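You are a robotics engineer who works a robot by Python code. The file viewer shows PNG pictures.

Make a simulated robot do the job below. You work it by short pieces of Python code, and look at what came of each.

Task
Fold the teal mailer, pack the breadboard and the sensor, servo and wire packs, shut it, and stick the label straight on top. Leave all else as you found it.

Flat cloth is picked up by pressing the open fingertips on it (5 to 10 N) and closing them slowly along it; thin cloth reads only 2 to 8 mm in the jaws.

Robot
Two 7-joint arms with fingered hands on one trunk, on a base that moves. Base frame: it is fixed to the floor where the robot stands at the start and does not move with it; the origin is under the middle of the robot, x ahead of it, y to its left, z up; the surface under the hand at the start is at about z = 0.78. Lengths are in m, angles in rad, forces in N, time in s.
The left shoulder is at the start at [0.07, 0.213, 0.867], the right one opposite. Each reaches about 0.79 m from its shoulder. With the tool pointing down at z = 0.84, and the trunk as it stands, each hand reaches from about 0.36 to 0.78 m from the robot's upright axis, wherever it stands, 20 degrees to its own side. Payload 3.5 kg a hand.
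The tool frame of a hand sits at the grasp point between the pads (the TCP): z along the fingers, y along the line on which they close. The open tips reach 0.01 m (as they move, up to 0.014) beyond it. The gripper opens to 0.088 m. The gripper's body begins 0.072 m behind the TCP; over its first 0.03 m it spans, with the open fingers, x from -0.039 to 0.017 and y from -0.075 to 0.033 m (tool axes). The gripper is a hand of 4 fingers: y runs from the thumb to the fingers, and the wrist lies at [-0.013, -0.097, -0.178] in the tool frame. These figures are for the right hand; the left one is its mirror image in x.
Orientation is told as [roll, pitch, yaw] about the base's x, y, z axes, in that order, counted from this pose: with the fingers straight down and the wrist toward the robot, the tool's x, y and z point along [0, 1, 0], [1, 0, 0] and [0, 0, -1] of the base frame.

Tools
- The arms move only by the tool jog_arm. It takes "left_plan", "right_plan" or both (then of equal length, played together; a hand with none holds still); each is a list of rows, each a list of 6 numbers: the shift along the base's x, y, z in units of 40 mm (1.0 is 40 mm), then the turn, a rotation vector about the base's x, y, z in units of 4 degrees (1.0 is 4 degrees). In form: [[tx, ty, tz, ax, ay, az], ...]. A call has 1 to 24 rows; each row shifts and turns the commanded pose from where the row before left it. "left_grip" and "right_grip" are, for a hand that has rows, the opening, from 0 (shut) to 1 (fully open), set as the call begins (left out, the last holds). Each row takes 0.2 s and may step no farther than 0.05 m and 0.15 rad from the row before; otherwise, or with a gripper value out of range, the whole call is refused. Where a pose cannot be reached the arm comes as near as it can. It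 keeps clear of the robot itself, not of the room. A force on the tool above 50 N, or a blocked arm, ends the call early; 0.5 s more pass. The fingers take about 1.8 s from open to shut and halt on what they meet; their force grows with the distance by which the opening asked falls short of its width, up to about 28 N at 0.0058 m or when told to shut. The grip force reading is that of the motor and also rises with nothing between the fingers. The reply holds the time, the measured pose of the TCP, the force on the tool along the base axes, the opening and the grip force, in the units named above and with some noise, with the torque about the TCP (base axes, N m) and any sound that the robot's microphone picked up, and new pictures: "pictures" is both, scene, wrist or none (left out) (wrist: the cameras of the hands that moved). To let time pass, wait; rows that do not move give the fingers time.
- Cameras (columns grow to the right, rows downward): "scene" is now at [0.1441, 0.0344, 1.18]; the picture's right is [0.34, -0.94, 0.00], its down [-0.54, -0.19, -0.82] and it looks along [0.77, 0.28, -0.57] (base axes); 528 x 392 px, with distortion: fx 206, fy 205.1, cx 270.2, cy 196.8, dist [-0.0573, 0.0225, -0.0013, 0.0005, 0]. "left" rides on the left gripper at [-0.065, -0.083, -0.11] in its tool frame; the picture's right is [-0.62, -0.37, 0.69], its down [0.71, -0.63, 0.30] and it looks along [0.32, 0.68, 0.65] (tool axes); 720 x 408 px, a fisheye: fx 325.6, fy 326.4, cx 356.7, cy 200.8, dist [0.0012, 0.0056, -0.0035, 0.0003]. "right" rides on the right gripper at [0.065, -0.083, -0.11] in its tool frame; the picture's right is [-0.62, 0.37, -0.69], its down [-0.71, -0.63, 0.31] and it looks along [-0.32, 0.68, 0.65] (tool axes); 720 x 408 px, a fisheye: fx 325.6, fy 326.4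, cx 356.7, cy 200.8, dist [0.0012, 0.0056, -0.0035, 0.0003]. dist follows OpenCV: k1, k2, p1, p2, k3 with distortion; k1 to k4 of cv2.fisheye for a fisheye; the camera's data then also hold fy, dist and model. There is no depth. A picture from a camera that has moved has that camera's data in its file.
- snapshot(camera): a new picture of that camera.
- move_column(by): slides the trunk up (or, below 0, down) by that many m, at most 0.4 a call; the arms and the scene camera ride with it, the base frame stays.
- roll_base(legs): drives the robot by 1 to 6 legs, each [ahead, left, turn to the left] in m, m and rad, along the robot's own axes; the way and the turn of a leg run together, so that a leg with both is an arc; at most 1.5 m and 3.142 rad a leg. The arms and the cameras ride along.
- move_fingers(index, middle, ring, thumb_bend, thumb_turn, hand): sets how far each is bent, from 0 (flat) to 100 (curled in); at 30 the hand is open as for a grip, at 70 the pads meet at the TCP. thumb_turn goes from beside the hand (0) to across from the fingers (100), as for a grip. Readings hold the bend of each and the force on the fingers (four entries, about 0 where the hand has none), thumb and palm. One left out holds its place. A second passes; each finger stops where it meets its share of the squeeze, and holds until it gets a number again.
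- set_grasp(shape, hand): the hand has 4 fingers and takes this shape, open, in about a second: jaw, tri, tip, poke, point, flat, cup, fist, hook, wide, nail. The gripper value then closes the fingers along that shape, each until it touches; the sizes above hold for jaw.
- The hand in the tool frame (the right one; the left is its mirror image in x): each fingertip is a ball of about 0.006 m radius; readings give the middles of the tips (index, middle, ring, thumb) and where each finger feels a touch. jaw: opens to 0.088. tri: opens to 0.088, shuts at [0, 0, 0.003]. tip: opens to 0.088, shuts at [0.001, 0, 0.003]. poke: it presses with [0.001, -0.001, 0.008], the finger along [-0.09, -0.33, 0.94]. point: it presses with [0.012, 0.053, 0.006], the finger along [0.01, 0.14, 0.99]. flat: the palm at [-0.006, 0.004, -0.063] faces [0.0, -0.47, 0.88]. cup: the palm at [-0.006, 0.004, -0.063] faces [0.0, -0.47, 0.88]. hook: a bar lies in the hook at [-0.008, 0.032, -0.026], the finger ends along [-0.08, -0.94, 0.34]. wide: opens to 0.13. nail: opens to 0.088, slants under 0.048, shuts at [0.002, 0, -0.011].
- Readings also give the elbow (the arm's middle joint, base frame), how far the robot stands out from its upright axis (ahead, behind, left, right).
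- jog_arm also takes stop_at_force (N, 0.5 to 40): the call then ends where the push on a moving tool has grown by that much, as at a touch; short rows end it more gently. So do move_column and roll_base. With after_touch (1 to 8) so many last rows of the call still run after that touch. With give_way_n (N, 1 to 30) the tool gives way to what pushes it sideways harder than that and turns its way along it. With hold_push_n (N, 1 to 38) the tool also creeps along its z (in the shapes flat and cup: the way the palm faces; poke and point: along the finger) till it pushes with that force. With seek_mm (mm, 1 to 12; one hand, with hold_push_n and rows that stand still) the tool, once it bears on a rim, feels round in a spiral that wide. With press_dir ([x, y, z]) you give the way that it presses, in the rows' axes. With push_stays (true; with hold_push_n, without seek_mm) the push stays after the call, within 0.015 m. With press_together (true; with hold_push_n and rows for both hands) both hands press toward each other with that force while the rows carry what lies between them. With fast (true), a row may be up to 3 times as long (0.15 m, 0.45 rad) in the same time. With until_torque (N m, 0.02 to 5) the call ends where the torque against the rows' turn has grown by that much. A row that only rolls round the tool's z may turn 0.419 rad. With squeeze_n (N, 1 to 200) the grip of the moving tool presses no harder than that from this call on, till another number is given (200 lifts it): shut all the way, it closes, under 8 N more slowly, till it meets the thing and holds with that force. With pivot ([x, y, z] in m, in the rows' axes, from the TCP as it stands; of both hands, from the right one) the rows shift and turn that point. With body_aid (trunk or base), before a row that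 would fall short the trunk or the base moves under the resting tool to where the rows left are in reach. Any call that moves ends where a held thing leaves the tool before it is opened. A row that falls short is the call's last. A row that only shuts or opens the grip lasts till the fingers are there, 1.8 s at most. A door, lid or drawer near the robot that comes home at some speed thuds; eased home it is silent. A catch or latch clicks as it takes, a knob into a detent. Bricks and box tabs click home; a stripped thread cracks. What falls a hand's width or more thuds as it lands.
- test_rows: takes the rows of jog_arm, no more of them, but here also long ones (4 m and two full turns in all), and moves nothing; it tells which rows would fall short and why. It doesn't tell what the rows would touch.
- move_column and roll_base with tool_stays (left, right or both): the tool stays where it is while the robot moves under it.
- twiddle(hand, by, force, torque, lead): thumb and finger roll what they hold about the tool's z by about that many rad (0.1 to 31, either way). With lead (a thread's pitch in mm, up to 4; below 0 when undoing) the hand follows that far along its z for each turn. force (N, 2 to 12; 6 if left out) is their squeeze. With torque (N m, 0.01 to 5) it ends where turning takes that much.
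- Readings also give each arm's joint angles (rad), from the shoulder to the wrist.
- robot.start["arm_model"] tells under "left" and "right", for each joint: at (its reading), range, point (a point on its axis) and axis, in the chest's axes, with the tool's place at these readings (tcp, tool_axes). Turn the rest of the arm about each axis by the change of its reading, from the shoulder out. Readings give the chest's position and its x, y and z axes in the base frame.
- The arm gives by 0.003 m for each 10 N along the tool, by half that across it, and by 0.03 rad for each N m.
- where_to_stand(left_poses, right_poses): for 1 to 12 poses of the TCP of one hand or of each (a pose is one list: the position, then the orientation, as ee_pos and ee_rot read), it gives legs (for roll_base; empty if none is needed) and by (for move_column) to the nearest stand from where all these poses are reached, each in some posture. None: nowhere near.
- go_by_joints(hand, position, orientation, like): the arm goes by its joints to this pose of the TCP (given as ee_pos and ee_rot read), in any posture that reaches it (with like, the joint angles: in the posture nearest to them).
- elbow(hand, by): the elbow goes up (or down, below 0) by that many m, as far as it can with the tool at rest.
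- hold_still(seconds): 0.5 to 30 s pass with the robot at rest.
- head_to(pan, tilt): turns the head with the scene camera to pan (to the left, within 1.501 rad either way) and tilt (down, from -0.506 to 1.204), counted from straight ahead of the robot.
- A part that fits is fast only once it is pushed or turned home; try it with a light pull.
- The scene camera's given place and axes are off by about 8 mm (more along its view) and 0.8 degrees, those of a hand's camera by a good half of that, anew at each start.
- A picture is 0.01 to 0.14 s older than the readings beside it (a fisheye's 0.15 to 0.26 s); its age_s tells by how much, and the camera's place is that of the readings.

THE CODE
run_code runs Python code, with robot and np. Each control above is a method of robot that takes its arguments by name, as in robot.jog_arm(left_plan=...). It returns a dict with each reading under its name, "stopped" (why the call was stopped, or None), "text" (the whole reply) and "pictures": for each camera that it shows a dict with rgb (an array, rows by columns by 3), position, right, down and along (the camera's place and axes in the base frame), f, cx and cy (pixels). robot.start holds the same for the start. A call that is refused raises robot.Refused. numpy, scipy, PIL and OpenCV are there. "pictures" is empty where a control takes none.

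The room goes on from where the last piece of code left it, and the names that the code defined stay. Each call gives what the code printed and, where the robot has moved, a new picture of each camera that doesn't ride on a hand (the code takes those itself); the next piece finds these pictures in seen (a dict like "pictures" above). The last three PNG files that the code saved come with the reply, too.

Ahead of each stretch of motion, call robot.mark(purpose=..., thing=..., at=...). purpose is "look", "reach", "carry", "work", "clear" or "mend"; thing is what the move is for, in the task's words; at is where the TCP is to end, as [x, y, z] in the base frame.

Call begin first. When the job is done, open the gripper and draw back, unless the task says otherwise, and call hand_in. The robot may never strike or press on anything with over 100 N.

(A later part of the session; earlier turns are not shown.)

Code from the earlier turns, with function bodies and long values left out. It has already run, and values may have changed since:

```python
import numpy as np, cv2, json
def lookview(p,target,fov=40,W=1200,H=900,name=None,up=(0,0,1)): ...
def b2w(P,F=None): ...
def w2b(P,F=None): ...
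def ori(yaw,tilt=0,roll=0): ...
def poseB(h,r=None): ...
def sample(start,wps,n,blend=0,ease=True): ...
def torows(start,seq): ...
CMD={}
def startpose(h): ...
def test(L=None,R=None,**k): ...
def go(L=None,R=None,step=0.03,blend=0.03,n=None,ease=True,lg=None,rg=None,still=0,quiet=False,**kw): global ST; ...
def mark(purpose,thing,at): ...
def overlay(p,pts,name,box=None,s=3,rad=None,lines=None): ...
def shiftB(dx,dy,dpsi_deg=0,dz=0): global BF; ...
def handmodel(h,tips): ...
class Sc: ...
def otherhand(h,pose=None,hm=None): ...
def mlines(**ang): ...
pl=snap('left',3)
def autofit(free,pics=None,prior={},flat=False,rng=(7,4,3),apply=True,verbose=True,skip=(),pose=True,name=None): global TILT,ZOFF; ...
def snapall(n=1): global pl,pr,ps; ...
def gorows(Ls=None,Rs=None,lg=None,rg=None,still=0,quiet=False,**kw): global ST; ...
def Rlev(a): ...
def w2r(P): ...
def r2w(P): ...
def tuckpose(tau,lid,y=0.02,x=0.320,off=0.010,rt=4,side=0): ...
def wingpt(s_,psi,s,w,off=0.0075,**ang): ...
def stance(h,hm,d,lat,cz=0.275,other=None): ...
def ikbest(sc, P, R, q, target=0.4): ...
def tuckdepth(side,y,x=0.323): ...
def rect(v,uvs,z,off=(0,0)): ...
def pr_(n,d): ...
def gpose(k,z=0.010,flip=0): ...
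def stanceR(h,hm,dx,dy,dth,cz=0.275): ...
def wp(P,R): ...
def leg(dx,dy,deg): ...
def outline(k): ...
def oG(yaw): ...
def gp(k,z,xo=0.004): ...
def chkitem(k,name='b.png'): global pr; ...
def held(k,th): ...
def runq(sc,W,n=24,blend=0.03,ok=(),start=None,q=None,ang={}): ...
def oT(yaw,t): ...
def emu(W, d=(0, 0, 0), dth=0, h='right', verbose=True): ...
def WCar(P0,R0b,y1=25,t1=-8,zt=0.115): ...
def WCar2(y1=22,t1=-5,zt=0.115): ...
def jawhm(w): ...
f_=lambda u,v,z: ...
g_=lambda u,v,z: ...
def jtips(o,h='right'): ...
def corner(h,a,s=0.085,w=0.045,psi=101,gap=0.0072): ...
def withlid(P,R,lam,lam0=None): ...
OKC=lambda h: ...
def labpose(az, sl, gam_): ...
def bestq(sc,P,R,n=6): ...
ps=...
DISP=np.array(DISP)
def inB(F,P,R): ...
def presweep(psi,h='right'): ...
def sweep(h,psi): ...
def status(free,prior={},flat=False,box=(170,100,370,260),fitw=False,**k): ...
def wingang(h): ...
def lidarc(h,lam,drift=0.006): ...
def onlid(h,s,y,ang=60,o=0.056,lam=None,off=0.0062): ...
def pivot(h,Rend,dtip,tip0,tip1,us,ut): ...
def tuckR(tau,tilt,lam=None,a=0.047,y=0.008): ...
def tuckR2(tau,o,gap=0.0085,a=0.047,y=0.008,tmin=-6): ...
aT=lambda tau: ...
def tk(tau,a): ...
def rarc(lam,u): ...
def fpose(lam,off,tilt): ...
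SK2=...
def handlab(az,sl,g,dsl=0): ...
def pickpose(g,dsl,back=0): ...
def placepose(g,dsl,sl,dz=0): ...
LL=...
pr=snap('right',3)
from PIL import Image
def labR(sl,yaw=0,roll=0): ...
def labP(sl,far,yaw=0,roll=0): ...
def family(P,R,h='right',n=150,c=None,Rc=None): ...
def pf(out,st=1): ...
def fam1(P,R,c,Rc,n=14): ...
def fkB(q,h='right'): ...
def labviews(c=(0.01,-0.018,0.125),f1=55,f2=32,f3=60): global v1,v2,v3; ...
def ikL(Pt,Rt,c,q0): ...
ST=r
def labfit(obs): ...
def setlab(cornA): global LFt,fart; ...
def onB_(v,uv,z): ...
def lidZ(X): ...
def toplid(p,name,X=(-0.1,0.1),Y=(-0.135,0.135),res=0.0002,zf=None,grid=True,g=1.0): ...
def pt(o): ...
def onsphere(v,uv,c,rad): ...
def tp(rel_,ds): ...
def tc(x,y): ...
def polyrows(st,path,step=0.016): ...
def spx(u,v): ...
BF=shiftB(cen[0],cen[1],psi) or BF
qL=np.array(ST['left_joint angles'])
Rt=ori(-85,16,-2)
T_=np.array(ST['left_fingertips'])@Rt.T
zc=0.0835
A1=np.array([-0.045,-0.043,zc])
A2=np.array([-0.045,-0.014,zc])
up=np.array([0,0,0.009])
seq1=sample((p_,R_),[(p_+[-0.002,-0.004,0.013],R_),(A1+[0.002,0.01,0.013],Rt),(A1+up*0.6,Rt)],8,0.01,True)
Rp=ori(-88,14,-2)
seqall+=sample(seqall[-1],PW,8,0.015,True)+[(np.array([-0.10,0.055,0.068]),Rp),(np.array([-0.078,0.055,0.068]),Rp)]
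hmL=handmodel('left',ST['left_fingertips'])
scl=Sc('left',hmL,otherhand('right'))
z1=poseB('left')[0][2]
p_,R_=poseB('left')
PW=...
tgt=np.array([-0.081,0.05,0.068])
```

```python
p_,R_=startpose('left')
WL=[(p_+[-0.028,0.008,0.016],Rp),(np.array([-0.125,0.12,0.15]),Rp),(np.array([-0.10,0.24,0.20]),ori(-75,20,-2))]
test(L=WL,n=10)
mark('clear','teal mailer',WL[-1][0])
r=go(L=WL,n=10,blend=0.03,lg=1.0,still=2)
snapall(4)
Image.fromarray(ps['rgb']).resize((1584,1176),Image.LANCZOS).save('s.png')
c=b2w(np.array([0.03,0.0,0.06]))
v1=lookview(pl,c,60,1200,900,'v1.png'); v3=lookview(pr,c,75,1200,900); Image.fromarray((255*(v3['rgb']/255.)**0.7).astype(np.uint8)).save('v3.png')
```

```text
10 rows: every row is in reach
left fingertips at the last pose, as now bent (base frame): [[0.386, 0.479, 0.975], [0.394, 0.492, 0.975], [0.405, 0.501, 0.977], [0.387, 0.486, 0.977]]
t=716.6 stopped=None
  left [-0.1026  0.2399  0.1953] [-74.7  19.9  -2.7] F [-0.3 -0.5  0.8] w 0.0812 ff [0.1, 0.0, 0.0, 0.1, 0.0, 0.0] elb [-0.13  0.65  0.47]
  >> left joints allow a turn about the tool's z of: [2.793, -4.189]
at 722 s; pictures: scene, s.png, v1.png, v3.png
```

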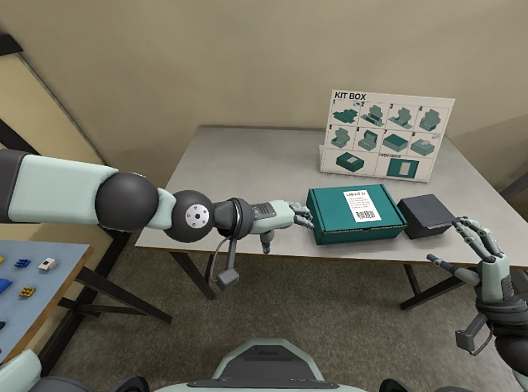

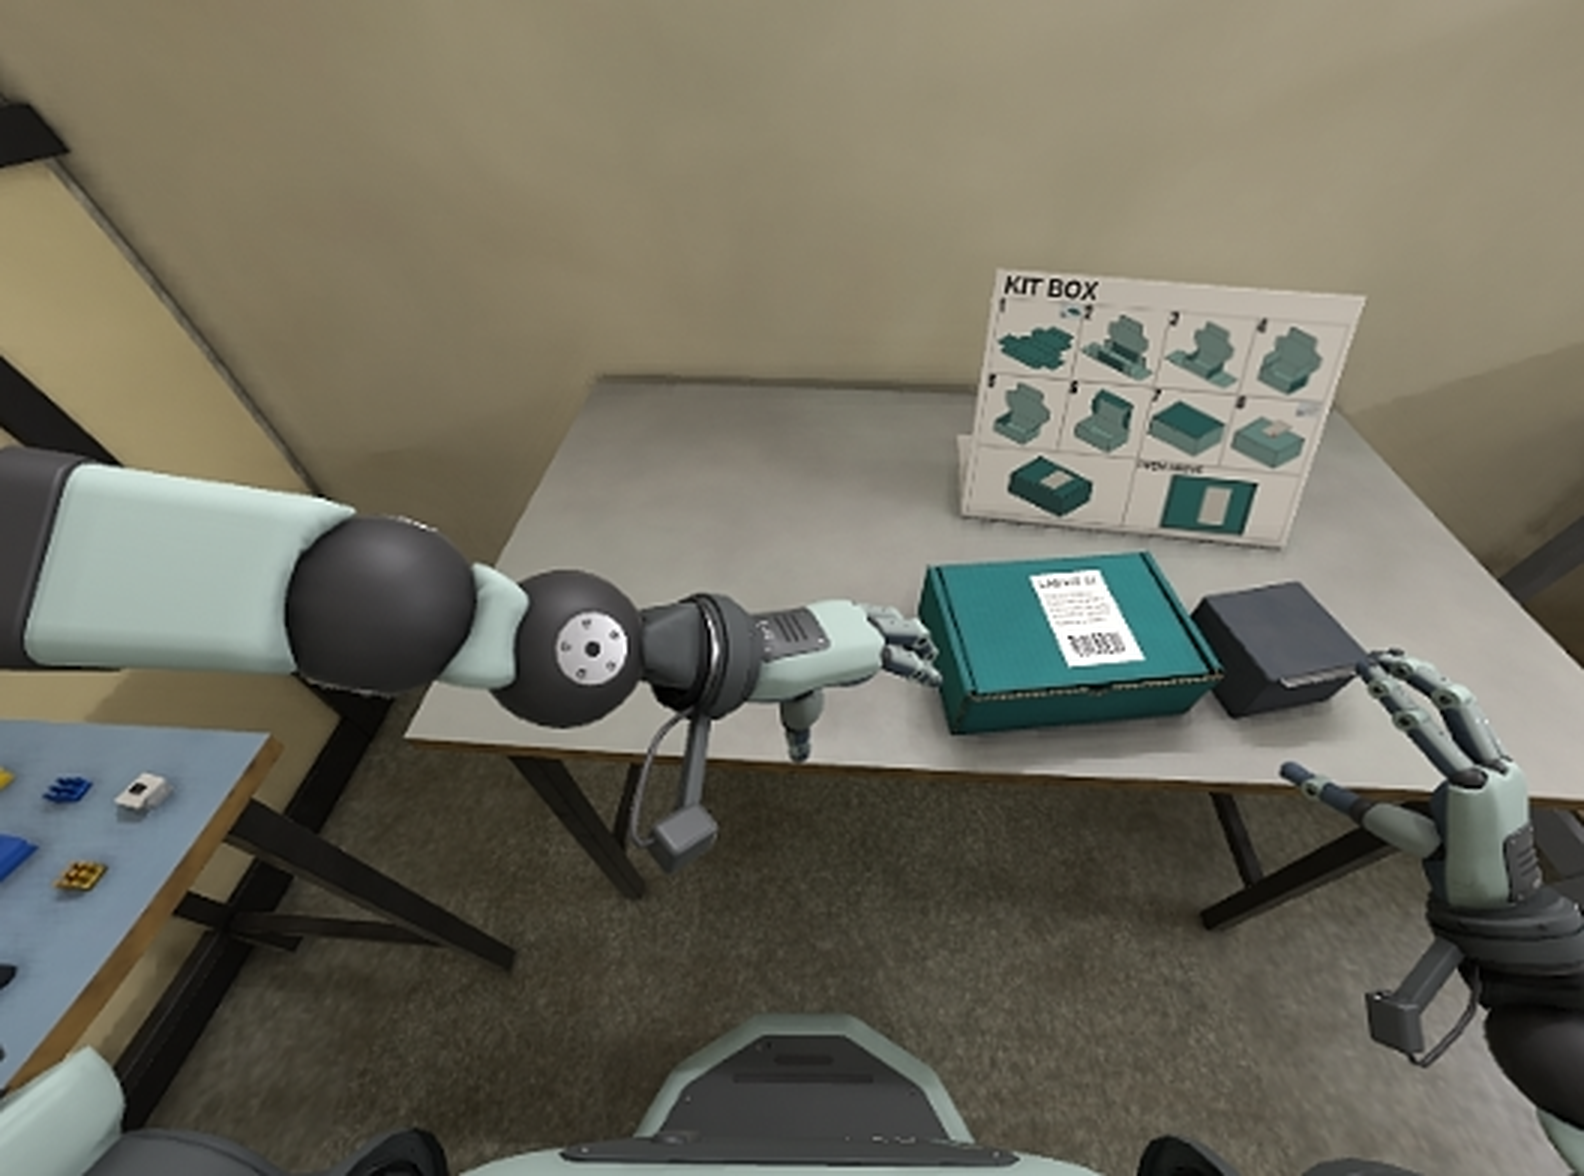

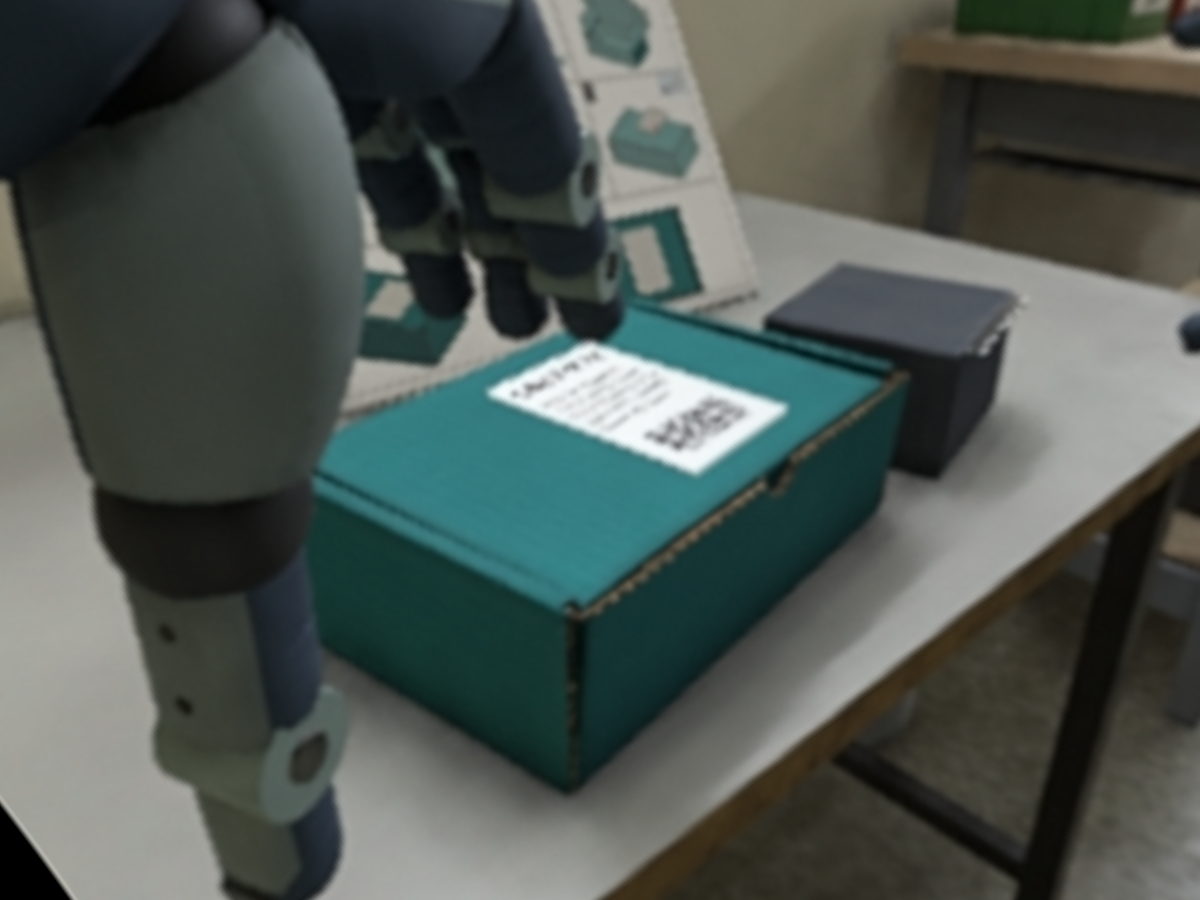

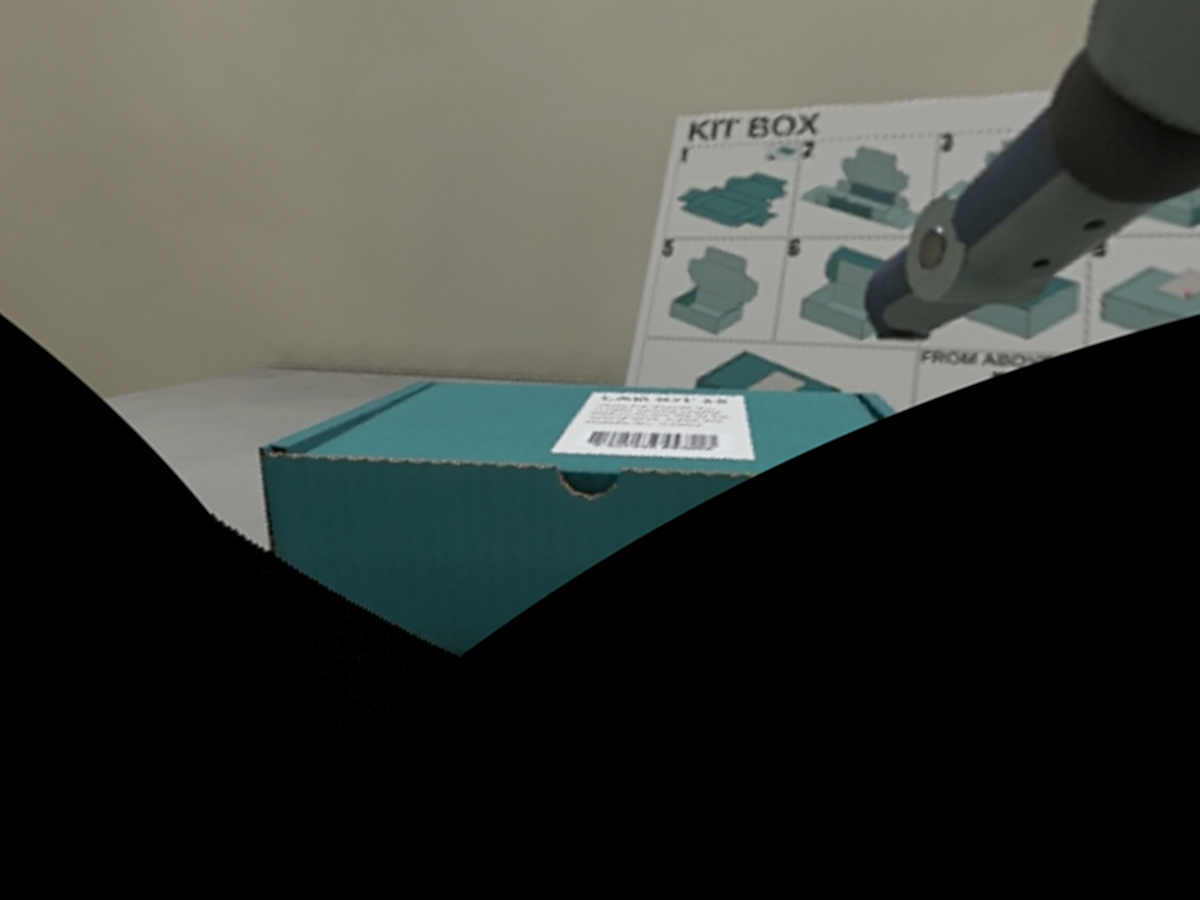

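```python
Q={k:onB_(ps,(u/3-1/3,v/3-1/3),0.079) for k,(u,v) in {'FL':(966,700),'FR':(1223,676),'BR':(1147,552)}.items()}
d=Q['FL']-Q['FR']; psi=np.degrees(np.arctan2(-d[0],d[1])); cen=(Q['FL']+Q['BR'])/2
BF=shiftB(cen[0],cen[1],psi) or BF
autofit([],pics=[ps],skip=SK2,flat=True)
for nm,p in (('scene',ps),('left',pl),('right',pr)):
    raw=toplid(p,nm+'.png',res=0.0003,grid=True)
    g=raw[...,0].astype(float); sub=np.zeros_like(g,bool); sub[100:560,340:680]=True
    lo,hi=np.percentile(g[sub],3),np.percentile(g[sub],90)
    m=((g>(lo+hi)/2)&sub).astype(np.uint8); m=cv2.morphologyEx(m,cv2.MORPH_CLOSE,np.ones((25,25),np.uint8))
    cs,_=cv2.findContours(m,cv2.RETR_EXTERNAL,cv2.CHAIN_APPROX_NONE); c=max(cs,key=cv2.contourArea)[:,0,:].astype(float)
    (cx,cy),(w,h),an=cv2.minAreaRect(c.astype(np.float32))
    print(nm,'centre X %.4f Y %.4f'%(0.1-cy*0.0003,0.135-cx*0.0003),'size',round(w*0.3),round(h*0.3),'skew',round((an+45)%90-45,2))
print('disp',np.round(w2b(DISP),3))
```

```text
shift [ 0.0025 -0.0001] turn -0.06 roll 0.00 pitch 0.00 z -0.0000 {} n [181] med 0.1
scene centre X 0.0019 Y -0.0207 size 116 78 skew -0.38
left centre X 0.0001 Y -0.0181 size 116 79 skew -0.4
right centre X -0.0048 Y -0.0214 size 75 114 skew 0.0
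disp [[ 0.019 -0.162  0.072]
 [ 0.032 -0.279  0.072]
 [-0.074 -0.291  0.072]
 [-0.088 -0.172  0.072]]
at 722 s; pictures: scene.png, left.png, right.png
```

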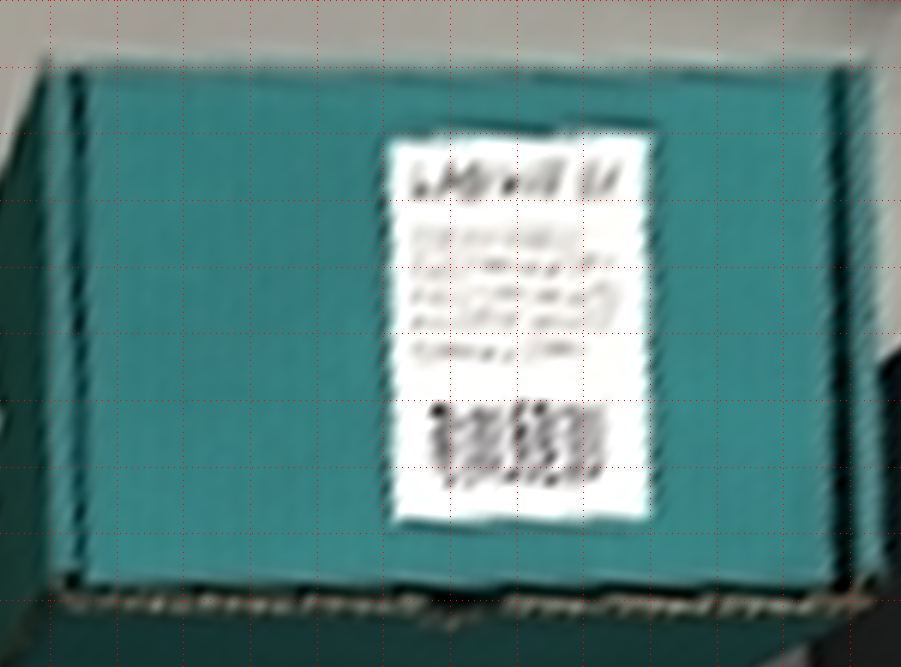

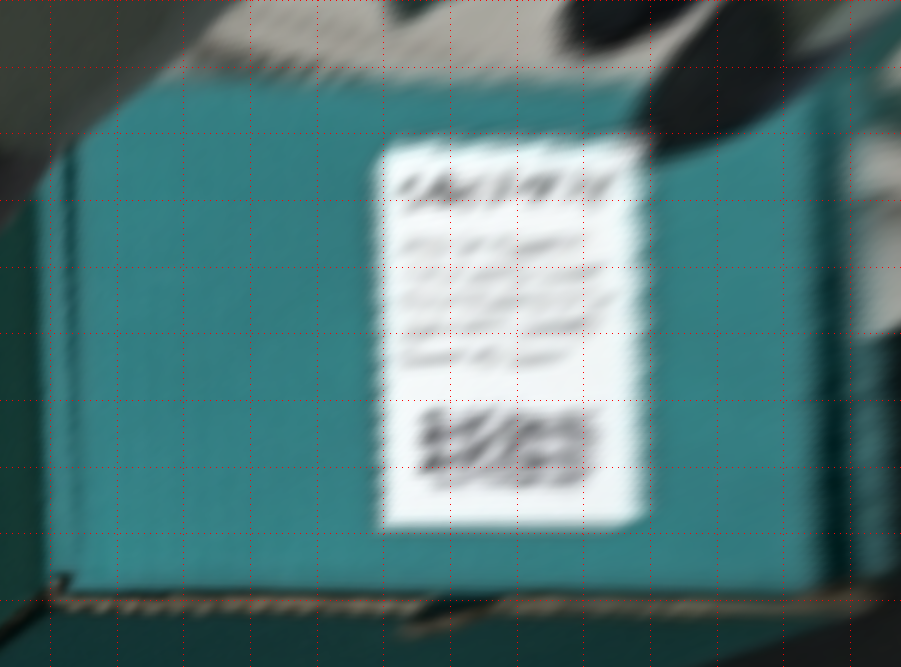

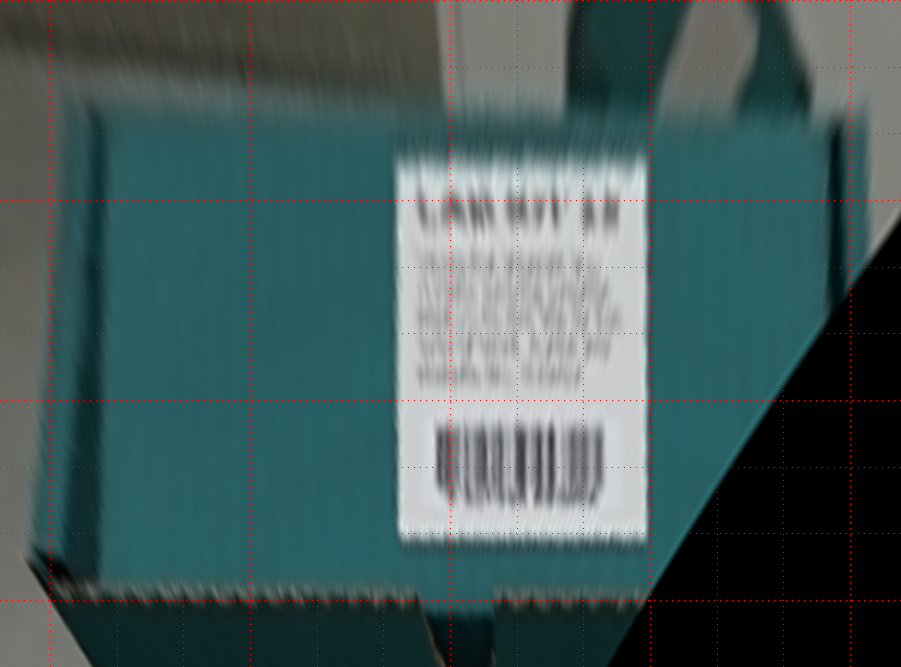

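Request:
hand_in()

```text
Handed in.
```

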